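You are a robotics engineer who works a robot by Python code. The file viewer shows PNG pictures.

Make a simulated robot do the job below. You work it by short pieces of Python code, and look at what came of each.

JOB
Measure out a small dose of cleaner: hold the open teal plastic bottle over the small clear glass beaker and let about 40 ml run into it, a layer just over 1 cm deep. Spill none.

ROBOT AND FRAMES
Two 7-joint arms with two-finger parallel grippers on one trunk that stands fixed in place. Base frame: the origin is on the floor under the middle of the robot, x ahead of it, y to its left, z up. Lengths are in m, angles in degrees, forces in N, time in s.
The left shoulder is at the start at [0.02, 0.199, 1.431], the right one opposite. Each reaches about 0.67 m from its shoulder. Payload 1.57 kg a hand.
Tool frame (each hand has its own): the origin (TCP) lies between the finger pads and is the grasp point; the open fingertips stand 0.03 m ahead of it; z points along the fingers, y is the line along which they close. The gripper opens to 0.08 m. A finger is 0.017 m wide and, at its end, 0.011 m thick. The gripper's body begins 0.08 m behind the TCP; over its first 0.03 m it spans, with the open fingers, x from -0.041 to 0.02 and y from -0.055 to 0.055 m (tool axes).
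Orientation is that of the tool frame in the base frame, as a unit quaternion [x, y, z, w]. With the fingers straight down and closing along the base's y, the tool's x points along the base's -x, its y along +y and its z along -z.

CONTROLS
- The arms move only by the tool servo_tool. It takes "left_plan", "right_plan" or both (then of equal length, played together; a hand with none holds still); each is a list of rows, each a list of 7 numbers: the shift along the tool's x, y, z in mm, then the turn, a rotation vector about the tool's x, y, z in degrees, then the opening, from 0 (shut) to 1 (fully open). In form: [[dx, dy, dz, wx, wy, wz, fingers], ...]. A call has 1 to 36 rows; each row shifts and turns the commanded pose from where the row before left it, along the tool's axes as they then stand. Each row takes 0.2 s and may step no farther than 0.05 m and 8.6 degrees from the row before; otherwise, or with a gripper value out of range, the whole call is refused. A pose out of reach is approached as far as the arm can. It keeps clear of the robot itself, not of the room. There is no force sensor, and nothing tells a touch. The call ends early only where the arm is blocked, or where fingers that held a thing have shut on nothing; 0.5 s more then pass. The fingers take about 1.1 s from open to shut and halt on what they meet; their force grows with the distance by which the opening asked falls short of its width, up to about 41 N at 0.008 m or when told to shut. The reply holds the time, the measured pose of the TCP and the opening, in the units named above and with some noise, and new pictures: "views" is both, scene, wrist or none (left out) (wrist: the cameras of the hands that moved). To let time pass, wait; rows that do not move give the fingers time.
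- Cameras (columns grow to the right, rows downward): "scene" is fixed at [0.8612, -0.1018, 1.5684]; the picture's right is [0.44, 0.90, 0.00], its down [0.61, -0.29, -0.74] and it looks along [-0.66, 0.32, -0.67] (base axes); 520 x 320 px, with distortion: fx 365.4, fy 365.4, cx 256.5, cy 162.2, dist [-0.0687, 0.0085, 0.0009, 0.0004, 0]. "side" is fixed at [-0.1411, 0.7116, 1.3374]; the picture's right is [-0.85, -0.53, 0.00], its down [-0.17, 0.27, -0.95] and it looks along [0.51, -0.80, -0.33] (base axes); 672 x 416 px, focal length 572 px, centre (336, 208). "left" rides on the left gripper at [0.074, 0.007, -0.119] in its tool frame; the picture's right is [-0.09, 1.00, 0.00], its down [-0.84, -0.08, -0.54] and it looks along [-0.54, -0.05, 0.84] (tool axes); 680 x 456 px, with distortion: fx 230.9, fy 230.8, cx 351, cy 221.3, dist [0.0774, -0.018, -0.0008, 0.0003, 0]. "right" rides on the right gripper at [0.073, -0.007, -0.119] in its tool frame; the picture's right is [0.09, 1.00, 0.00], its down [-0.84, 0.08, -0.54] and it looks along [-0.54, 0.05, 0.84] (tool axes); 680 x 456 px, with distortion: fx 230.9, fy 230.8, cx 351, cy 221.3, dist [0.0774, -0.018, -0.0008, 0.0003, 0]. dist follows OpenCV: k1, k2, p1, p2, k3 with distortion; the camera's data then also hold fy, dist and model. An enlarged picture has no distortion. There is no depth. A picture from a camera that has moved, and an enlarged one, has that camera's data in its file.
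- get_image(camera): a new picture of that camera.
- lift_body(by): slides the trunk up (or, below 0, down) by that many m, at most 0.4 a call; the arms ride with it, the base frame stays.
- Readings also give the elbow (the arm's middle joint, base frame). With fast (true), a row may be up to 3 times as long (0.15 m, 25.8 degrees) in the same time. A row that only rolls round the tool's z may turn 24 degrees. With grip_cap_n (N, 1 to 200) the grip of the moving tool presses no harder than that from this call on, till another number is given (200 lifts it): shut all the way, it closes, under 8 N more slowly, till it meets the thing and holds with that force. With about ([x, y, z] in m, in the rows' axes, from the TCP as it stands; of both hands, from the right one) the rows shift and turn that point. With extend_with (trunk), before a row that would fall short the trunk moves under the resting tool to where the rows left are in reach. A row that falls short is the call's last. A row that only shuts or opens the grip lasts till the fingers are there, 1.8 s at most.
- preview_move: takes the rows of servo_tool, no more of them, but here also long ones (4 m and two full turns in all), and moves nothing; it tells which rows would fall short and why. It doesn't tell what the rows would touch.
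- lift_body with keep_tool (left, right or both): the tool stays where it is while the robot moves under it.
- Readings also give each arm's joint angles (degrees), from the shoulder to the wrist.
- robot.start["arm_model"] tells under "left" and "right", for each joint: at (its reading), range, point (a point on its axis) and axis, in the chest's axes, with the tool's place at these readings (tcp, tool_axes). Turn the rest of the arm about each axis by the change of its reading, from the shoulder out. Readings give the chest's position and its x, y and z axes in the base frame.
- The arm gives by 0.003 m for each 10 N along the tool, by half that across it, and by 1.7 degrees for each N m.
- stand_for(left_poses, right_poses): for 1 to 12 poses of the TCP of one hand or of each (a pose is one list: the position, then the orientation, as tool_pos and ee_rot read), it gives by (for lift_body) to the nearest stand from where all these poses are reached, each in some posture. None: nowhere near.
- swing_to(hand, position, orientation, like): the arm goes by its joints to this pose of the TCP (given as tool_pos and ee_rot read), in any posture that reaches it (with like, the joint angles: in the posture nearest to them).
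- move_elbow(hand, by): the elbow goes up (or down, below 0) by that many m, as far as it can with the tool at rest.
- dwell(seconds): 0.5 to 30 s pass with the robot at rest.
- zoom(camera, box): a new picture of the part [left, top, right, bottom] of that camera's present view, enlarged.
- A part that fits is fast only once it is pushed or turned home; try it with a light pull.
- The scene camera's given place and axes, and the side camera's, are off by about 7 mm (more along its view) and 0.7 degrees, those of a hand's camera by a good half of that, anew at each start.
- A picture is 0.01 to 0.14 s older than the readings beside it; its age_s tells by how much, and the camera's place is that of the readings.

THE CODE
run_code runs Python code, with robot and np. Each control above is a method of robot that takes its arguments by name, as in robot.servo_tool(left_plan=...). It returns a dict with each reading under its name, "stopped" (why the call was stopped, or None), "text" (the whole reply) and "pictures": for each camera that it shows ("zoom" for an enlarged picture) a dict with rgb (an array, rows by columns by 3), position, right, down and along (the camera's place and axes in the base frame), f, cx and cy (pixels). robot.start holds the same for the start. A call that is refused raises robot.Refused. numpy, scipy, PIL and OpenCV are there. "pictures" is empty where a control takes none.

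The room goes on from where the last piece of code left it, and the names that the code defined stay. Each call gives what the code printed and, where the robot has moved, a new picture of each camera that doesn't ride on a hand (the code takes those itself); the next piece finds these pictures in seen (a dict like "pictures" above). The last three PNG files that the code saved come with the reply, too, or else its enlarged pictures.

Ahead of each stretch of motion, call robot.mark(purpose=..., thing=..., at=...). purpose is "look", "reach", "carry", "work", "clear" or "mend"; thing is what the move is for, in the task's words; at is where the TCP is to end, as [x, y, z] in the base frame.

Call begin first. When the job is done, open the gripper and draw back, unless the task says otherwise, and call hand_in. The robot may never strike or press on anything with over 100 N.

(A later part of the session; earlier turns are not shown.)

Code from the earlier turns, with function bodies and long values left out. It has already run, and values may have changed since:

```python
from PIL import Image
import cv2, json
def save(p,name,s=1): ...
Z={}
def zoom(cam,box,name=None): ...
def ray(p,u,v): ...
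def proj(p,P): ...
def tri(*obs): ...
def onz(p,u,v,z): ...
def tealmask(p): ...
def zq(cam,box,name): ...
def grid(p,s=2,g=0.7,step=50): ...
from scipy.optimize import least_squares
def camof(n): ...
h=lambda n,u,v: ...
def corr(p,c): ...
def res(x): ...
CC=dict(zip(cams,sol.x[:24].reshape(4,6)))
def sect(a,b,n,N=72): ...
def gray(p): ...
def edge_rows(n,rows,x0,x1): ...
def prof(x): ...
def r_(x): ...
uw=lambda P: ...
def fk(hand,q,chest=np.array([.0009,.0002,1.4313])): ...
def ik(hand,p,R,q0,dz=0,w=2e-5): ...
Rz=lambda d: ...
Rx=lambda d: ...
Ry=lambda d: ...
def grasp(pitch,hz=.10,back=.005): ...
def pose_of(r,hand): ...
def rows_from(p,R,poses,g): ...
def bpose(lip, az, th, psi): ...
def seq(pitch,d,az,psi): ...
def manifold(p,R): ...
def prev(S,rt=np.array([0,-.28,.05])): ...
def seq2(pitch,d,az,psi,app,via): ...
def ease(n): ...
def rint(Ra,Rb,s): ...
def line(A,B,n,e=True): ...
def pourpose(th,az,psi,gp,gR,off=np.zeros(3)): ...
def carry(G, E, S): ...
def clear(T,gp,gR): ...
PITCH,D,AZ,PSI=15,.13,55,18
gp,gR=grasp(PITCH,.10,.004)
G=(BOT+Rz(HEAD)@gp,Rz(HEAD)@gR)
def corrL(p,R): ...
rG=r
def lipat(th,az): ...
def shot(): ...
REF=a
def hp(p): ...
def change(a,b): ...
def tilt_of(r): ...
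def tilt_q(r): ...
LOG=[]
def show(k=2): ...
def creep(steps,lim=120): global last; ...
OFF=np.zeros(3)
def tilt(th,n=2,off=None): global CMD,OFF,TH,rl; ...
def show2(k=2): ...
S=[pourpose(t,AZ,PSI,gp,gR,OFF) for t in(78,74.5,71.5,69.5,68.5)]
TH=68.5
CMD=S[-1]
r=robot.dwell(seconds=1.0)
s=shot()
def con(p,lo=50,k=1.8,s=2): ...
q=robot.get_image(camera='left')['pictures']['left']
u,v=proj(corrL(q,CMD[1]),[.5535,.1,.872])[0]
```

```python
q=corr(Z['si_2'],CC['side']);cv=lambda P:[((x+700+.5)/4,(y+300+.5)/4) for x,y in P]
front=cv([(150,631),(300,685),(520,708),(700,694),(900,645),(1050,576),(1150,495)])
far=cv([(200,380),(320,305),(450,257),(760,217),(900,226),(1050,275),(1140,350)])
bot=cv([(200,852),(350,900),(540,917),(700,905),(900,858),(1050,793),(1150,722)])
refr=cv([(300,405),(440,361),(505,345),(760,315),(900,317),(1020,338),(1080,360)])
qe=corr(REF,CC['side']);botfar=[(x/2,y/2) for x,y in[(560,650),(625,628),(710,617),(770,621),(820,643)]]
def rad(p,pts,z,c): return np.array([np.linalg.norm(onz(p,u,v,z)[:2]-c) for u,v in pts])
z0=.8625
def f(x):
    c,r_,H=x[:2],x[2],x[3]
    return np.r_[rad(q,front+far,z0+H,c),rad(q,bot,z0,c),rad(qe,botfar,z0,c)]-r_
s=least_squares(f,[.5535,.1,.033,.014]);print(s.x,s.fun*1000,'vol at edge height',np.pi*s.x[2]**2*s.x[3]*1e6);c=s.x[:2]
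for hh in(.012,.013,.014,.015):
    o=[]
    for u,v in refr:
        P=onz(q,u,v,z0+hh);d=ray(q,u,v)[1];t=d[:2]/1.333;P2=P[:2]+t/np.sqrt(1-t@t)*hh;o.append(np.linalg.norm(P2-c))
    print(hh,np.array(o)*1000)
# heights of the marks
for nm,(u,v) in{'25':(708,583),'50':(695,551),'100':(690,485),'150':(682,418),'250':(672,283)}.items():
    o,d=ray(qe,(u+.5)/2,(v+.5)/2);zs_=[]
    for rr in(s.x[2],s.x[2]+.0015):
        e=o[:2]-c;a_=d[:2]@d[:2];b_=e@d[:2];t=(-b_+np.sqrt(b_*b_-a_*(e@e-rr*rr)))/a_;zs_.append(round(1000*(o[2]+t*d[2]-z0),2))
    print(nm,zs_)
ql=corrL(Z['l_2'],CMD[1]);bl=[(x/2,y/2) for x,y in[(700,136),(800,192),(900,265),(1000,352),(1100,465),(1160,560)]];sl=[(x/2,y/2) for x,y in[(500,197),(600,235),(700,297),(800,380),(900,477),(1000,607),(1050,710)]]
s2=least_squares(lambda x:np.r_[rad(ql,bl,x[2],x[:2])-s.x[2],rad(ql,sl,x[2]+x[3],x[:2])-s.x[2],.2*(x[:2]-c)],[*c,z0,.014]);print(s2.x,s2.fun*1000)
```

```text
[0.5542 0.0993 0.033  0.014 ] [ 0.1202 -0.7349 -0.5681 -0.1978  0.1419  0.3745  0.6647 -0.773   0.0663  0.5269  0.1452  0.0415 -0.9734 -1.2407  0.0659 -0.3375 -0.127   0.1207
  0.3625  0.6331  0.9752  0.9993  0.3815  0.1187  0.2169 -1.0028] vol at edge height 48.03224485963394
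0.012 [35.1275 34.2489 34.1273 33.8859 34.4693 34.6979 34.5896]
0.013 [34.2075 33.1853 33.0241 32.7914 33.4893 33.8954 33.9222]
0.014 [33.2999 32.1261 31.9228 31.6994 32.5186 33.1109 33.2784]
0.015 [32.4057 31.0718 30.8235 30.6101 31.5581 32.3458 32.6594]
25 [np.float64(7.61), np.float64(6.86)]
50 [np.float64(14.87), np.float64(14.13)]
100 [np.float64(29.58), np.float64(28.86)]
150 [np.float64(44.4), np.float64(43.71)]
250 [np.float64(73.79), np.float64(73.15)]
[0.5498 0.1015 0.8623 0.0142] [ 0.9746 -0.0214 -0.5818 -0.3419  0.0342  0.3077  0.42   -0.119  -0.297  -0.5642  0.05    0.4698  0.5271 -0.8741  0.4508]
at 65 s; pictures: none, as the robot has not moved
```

```python
G2=(G[0]+np.array([.0106,.0106,0]),G[1])
def carry2(G,E,S):
    c=[G[0],G[0]+[0,0,.10],E[0]+[-.09,.075,.052],E[0]];out=[]
    for s in S:
        p=(1-s)**3*c[0]+3*s*(1-s)**2*c[1]+3*s*s*(1-s)*c[2]+s**3*c[3]
        k=np.clip((s-.42)/.58,0,1)**1.8;out.append((p,rint(G[1],E[1],k)))
    return out
BP=carry2(G2,CMD,1-ease(26));rows=rows_from(*CMD,BP,0)
cl=[clear(T,gp,gR) for T in BP];mr=np.linalg.norm(np.array(rows)[:,3:6],axis=1).max()
print(mr,[(c_[0],float(c_[1]),float(c_[2])) for c_ in cl])
OUT=(G2[0]-.12*G2[1][:,2]+[0,0,.02],G2[1])
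t=robot.preview_move(left_plan=rows_from(*CMD,BP+[OUT],0))['text'];print(t)
if t.startswith('every') and mr<8.6 and min(c_[1] for c_ in cl[:16])>.012 and min(c_[2] for c_ in cl)>.012:
    robot.mark(purpose='carry',thing='open teal plastic bottle',at=[float(v) for v in G2[0]])
    r=robot.servo_tool(left_plan=rows,views='wrist');print(r['text']);print(G2[0]);CMD=G2
    Image.fromarray(np.hstack([np.asarray(rG['pictures']['left']['rgb']),np.asarray(r['pictures']['left']['rgb'])]).astype(np.uint8)).save('a.png')
    zq('side',[200,240,370,410],'si_p');save(Z['si_p'],'b.png');zq('scene',[230,85,340,195],'sc_p');Image.fromarray(grid(Z['sc_p'])).save('c.png')
```

```text
7.711903249703833 [(68, 0.028, 0.019), (65, 0.027, 0.024), (62, 0.025, 0.031), (57, 0.023, 0.038), (51, 0.022, 0.046), (44, 0.022, 0.057), (37, 0.023, 0.068), (30, 0.026, 0.08), (23, 0.031, 0.093), (16, 0.037, 0.106), (10, 0.044, 0.121), (5, 0.05, 0.139), (2, 0.054, 0.16), (0, 0.057, 0.181), (0, 0.057, 0.203), (0, 0.055, 0.223), (0, 0.051, 0.241), (0, 0.045, 0.256), (0, 0.038, 0.267), (0, 0.031, 0.275), (0, 0.023, 0.28), (0, 0.016, 0.283), (0, 0.009, 0.285), (0, 0.004, 0.286), (0, 0.001, 0.286), (0, 0.0, 0.286)]
every row is in reach
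t: 71.0
left_tool_pos: [0.2312, 0.2933, 0.9644]
left_ee_rot: [0.278, 0.744, -0.216, 0.568]
left_finger_gap: 0.0615
left_joint angles: [-36.6, 26.5, 28.8, 87.9, 123.1, -66.2, -107.7]
left_elbow: [-0.0827, 0.317, 1.1201]
right_tool_pos: [0.3453, -0.2208, 1.0871]
right_ee_rot: [-0.001, 1.0, 0.0, 0.0]
right_finger_gap: 0.0798
right_joint angles: [75.4, 51.4, -71.1, 103.6, 82.8, -99.2, 50.1]
right_elbow: [0.1853, -0.3706, 1.2663]
left joints allow a turn about the tool's z of: [70.0, -300.0]
trunk travel left (down, up): [-0.676, 0.564]
chest position: [-0.0003, -0.0008, 1.2992]
chest axes: [[1.0, 0.0, -0.0005], [0.0, 1.0, -0.0005], [0.0005, 0.0005, 1.0]]
[0.2305 0.2932 0.962 ]
at 71 s; pictures: scene, side, a.png, b.png, c.png
```

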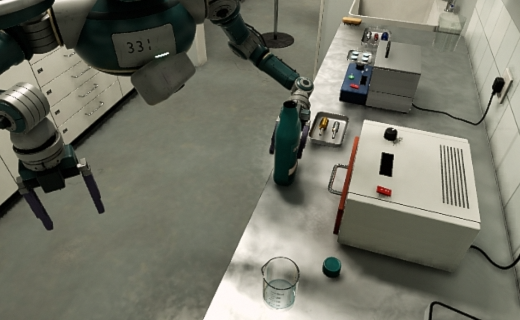

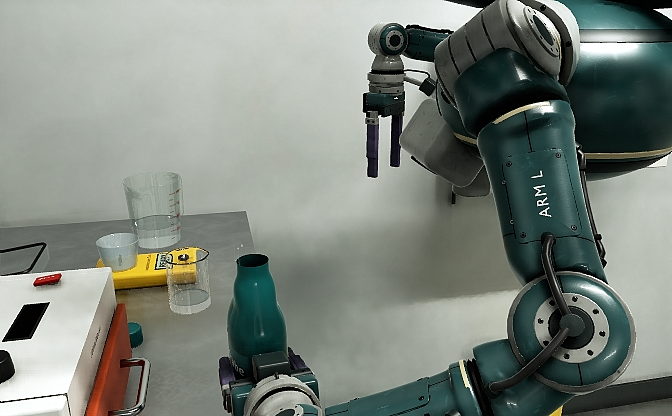

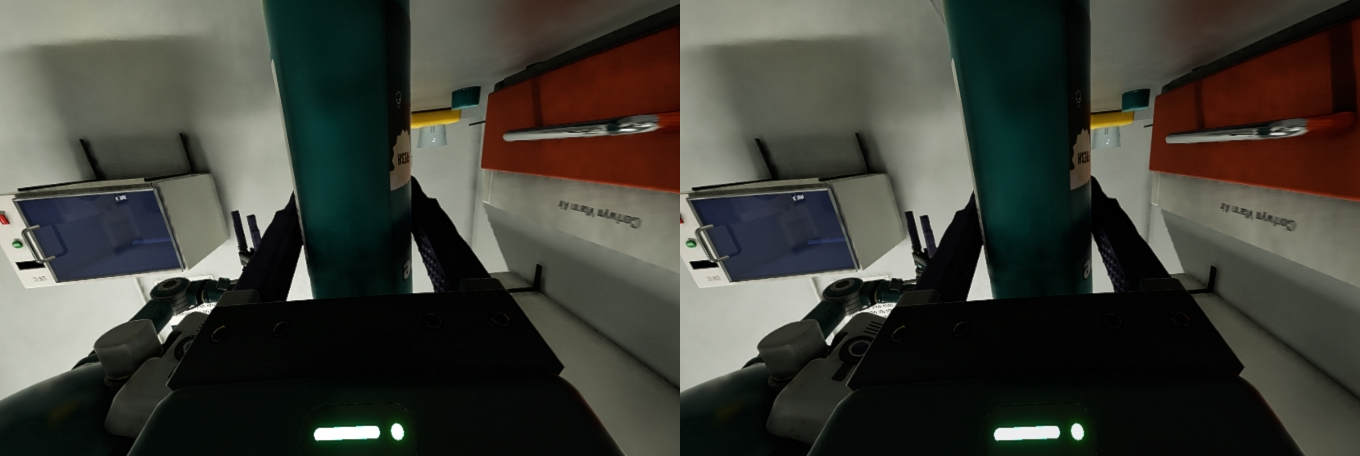

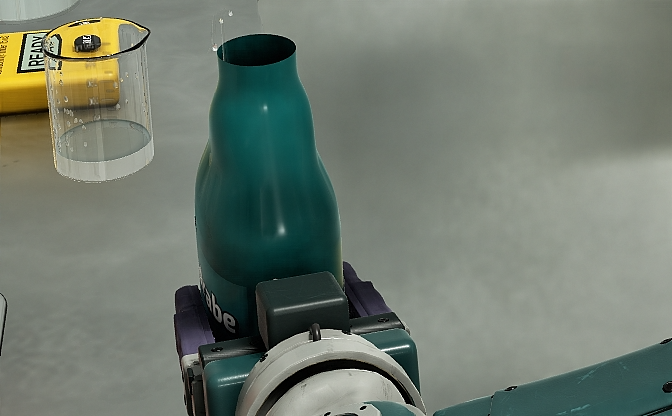

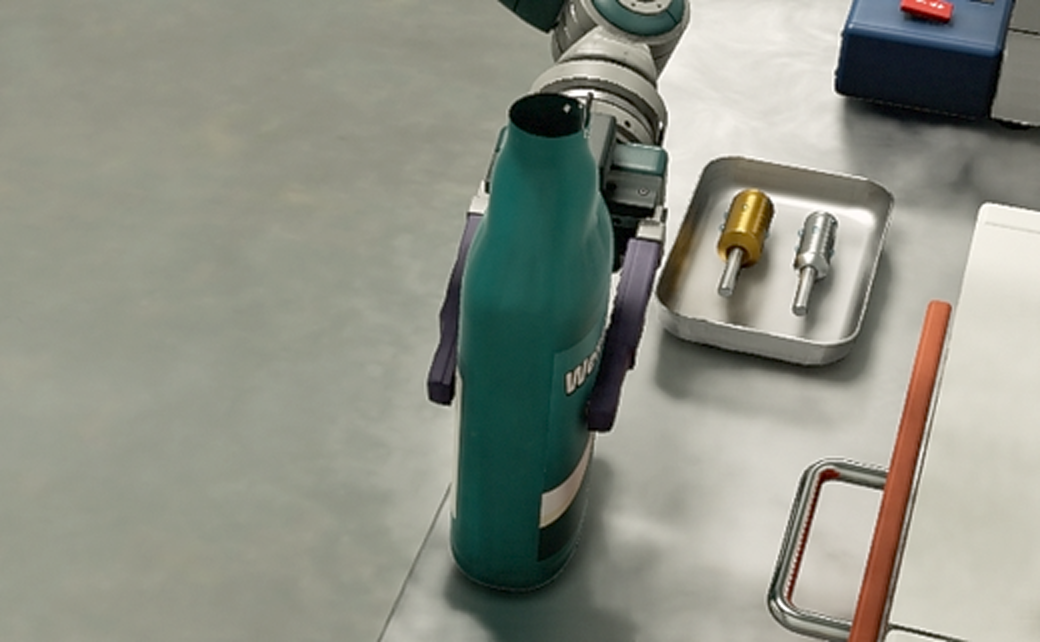

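```python
G3=(G2[0]-[0,0,.002],G2[1])
robot.mark(purpose='carry',thing='open teal plastic bottle',at=[float(v) for v in G3[0]])
r=robot.servo_tool(left_plan=rows_from(*G2,[G3],0));print(r['left_tool_pos'],r['stopped'])
robot.mark(purpose='clear',thing='open teal plastic bottle',at=[float(v) for v in OUT[0]])
r=robot.servo_tool(left_plan=[[0,0,0,0,0,0,1]]+rows_from(*G3,line(G3,OUT,8),1),views='wrist');print(r['text'])
save(r['pictures']['left'],'a.png',2)
zq('side',[140,225,330,400],'si_e');Image.fromarray(grid(Z['si_e'],g=.9)).save('b.png');zq('scene',[200,90,380,320],'sc_e');Image.fromarray(grid(Z['sc_e'],s=3,g=.9)).save('c.png')
```

```text
[0.2314, 0.2936, 0.9643] None
t: 74.8
left_tool_pos: [0.1455, 0.367, 1.0142]
left_ee_rot: [0.278, 0.742, -0.215, 0.57]
left_finger_gap: 0.0799
left_joint angles: [-50.0, 29.5, 48.1, 81.8, 132.3, -85.4, -110.1]
left_elbow: [-0.1215, 0.3329, 1.1577]
right_tool_pos: [0.3456, -0.2205, 1.0872]
right_ee_rot: [-0.001, 1.0, 0.0, 0.0]
right_finger_gap: 0.0798
right_joint angles: [75.3, 51.4, -71.1, 103.6, 82.8, -99.2, 50.1]
right_elbow: [0.1853, -0.3706, 1.2663]
left joints allow a turn about the tool's z of: [70.0, -300.0]
trunk travel left (down, up): [-0.676, 0.564]
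chest position: [0.0, -0.0005, 1.2994]
chest axes: [[1.0, 0.0, 0.0], [0.0, 1.0, -0.0001], [0.0, 0.0001, 1.0]]
at 75 s; pictures: scene, side, a.png, b.png, c.png
```

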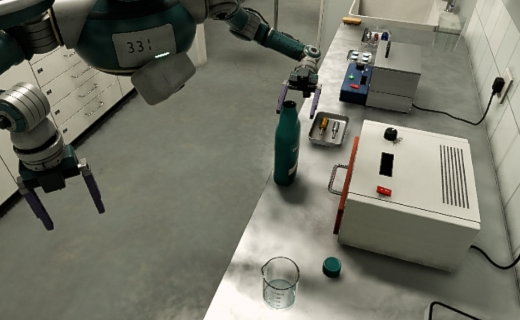

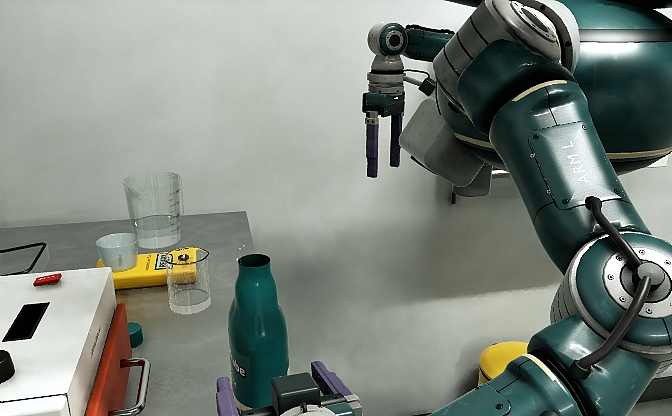

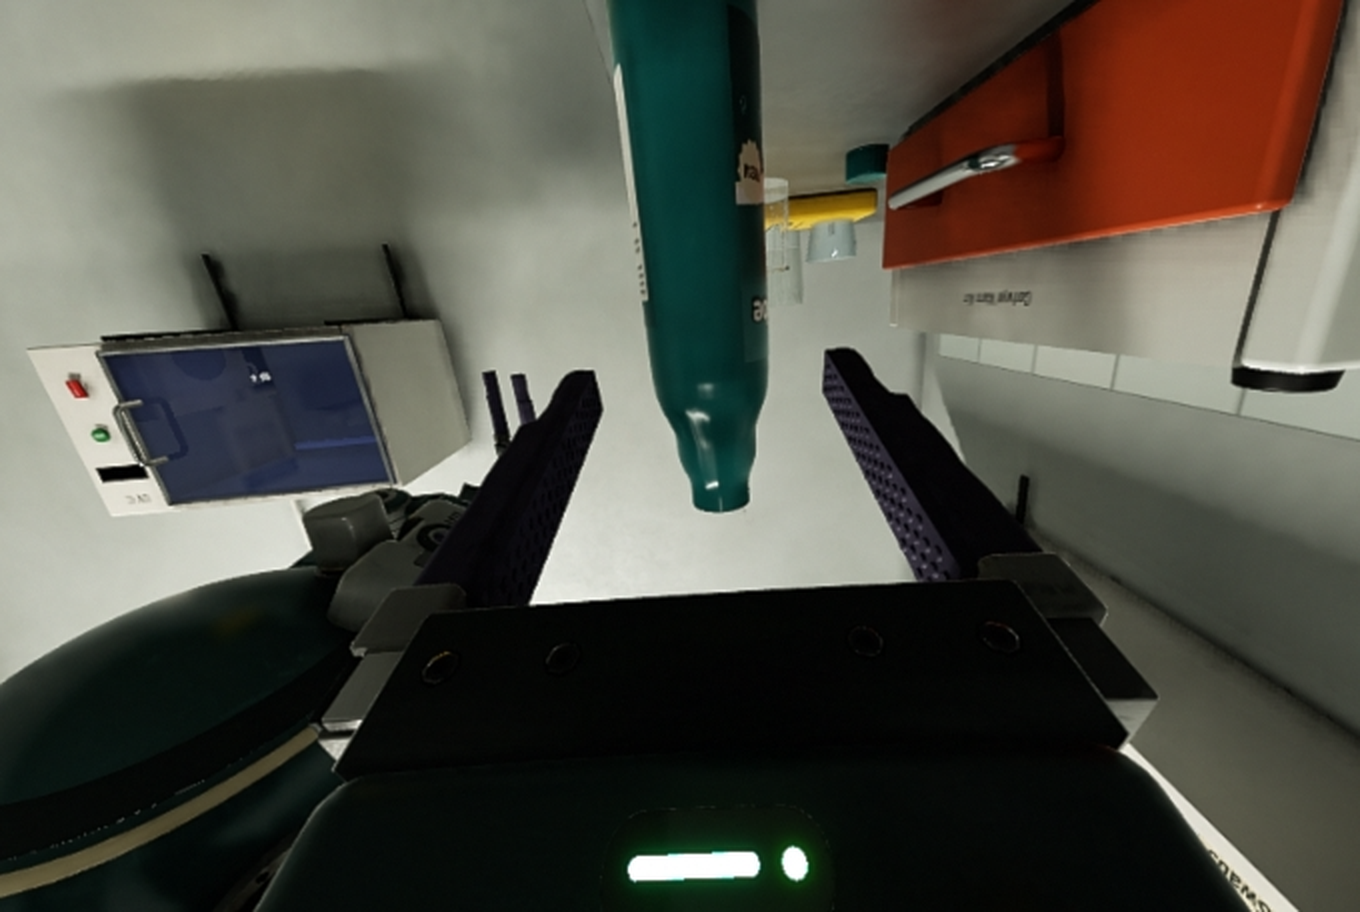

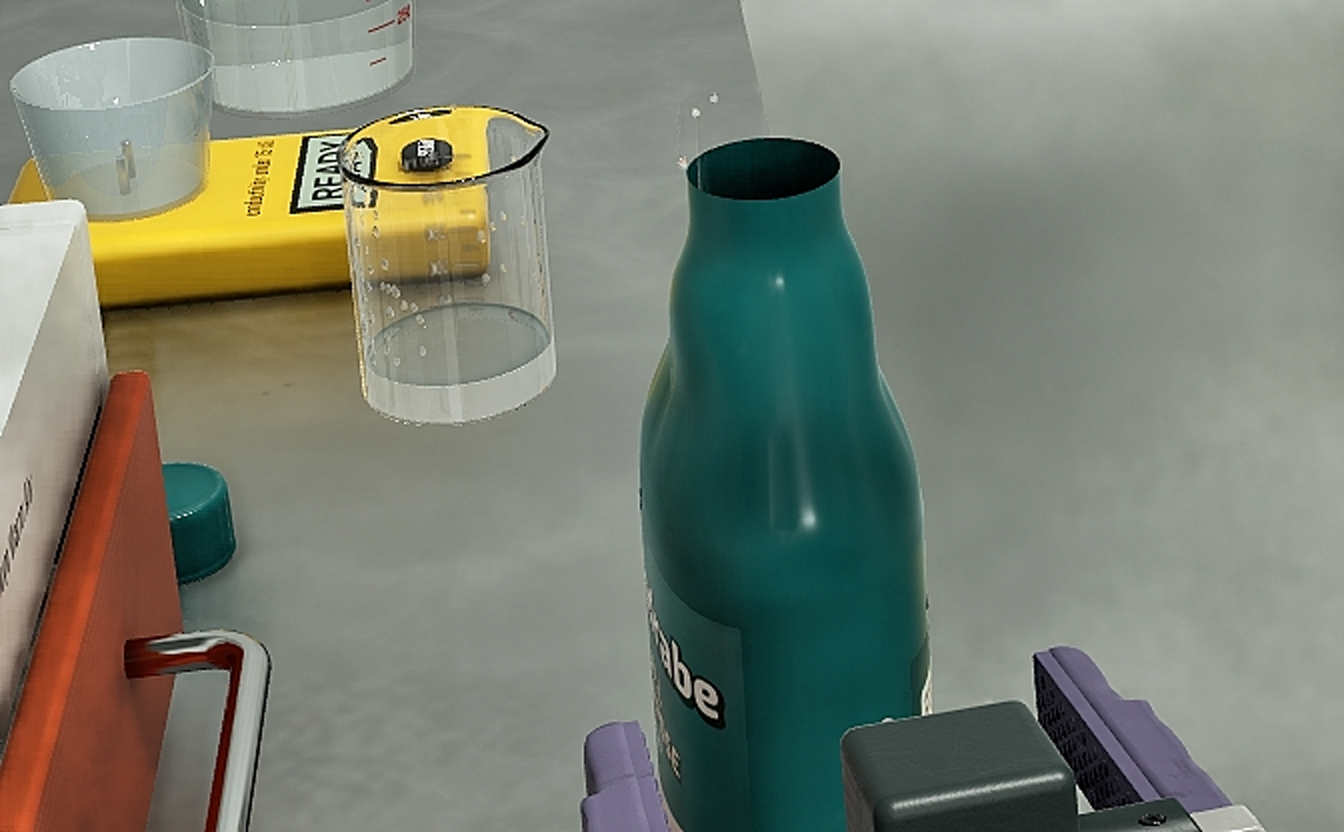

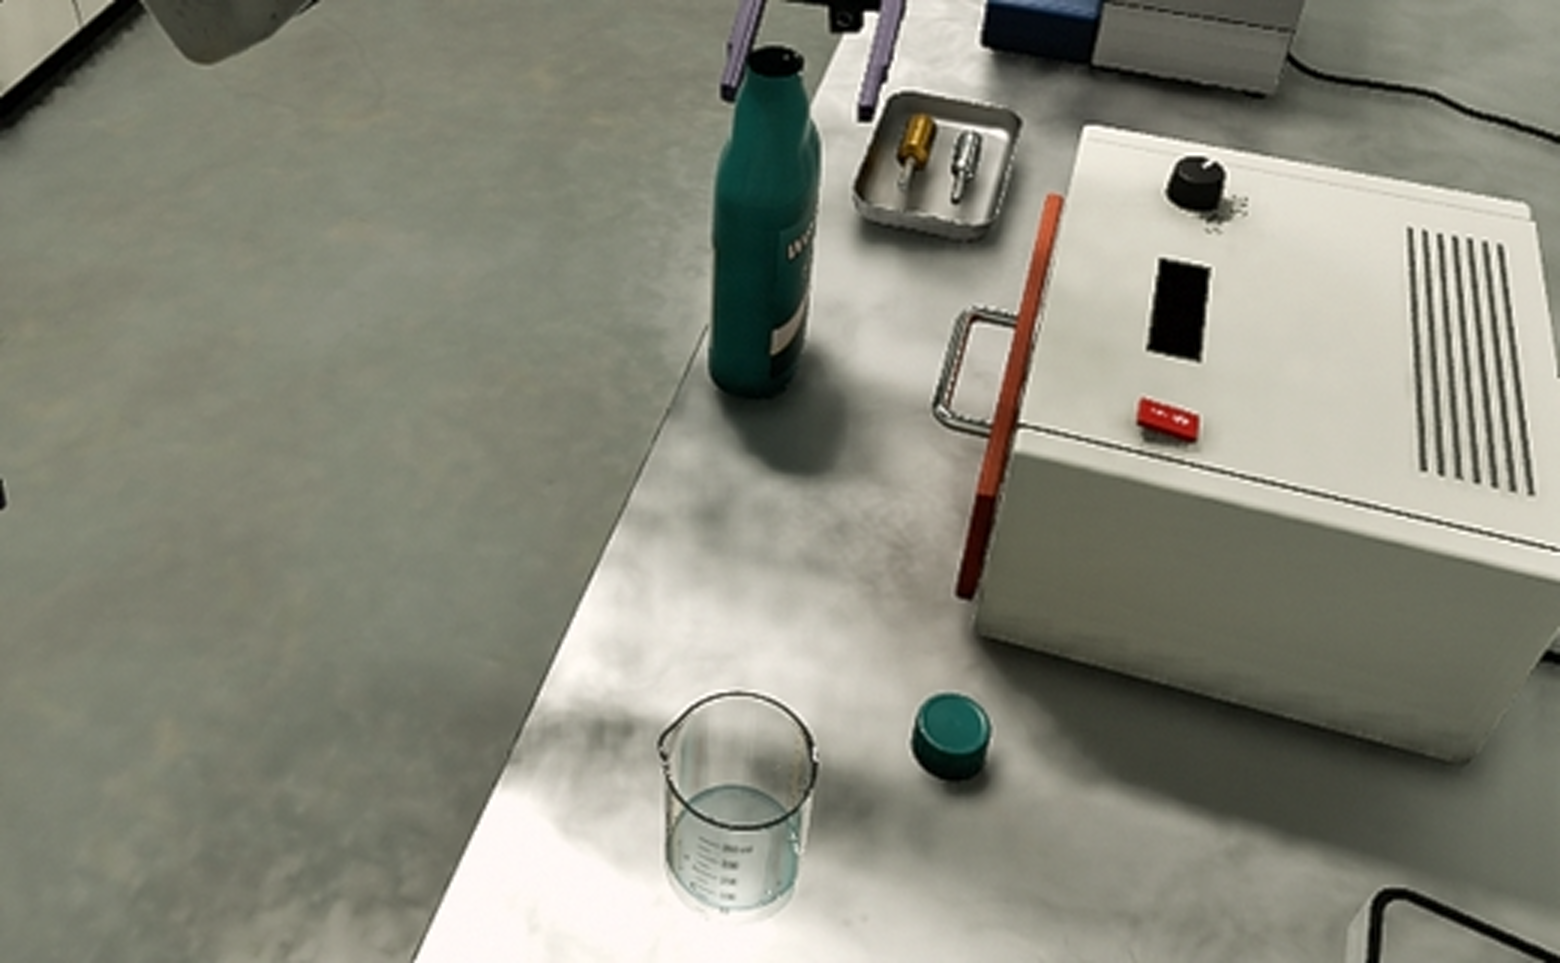

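Request:
hand_in()

```text
Handed in.
```

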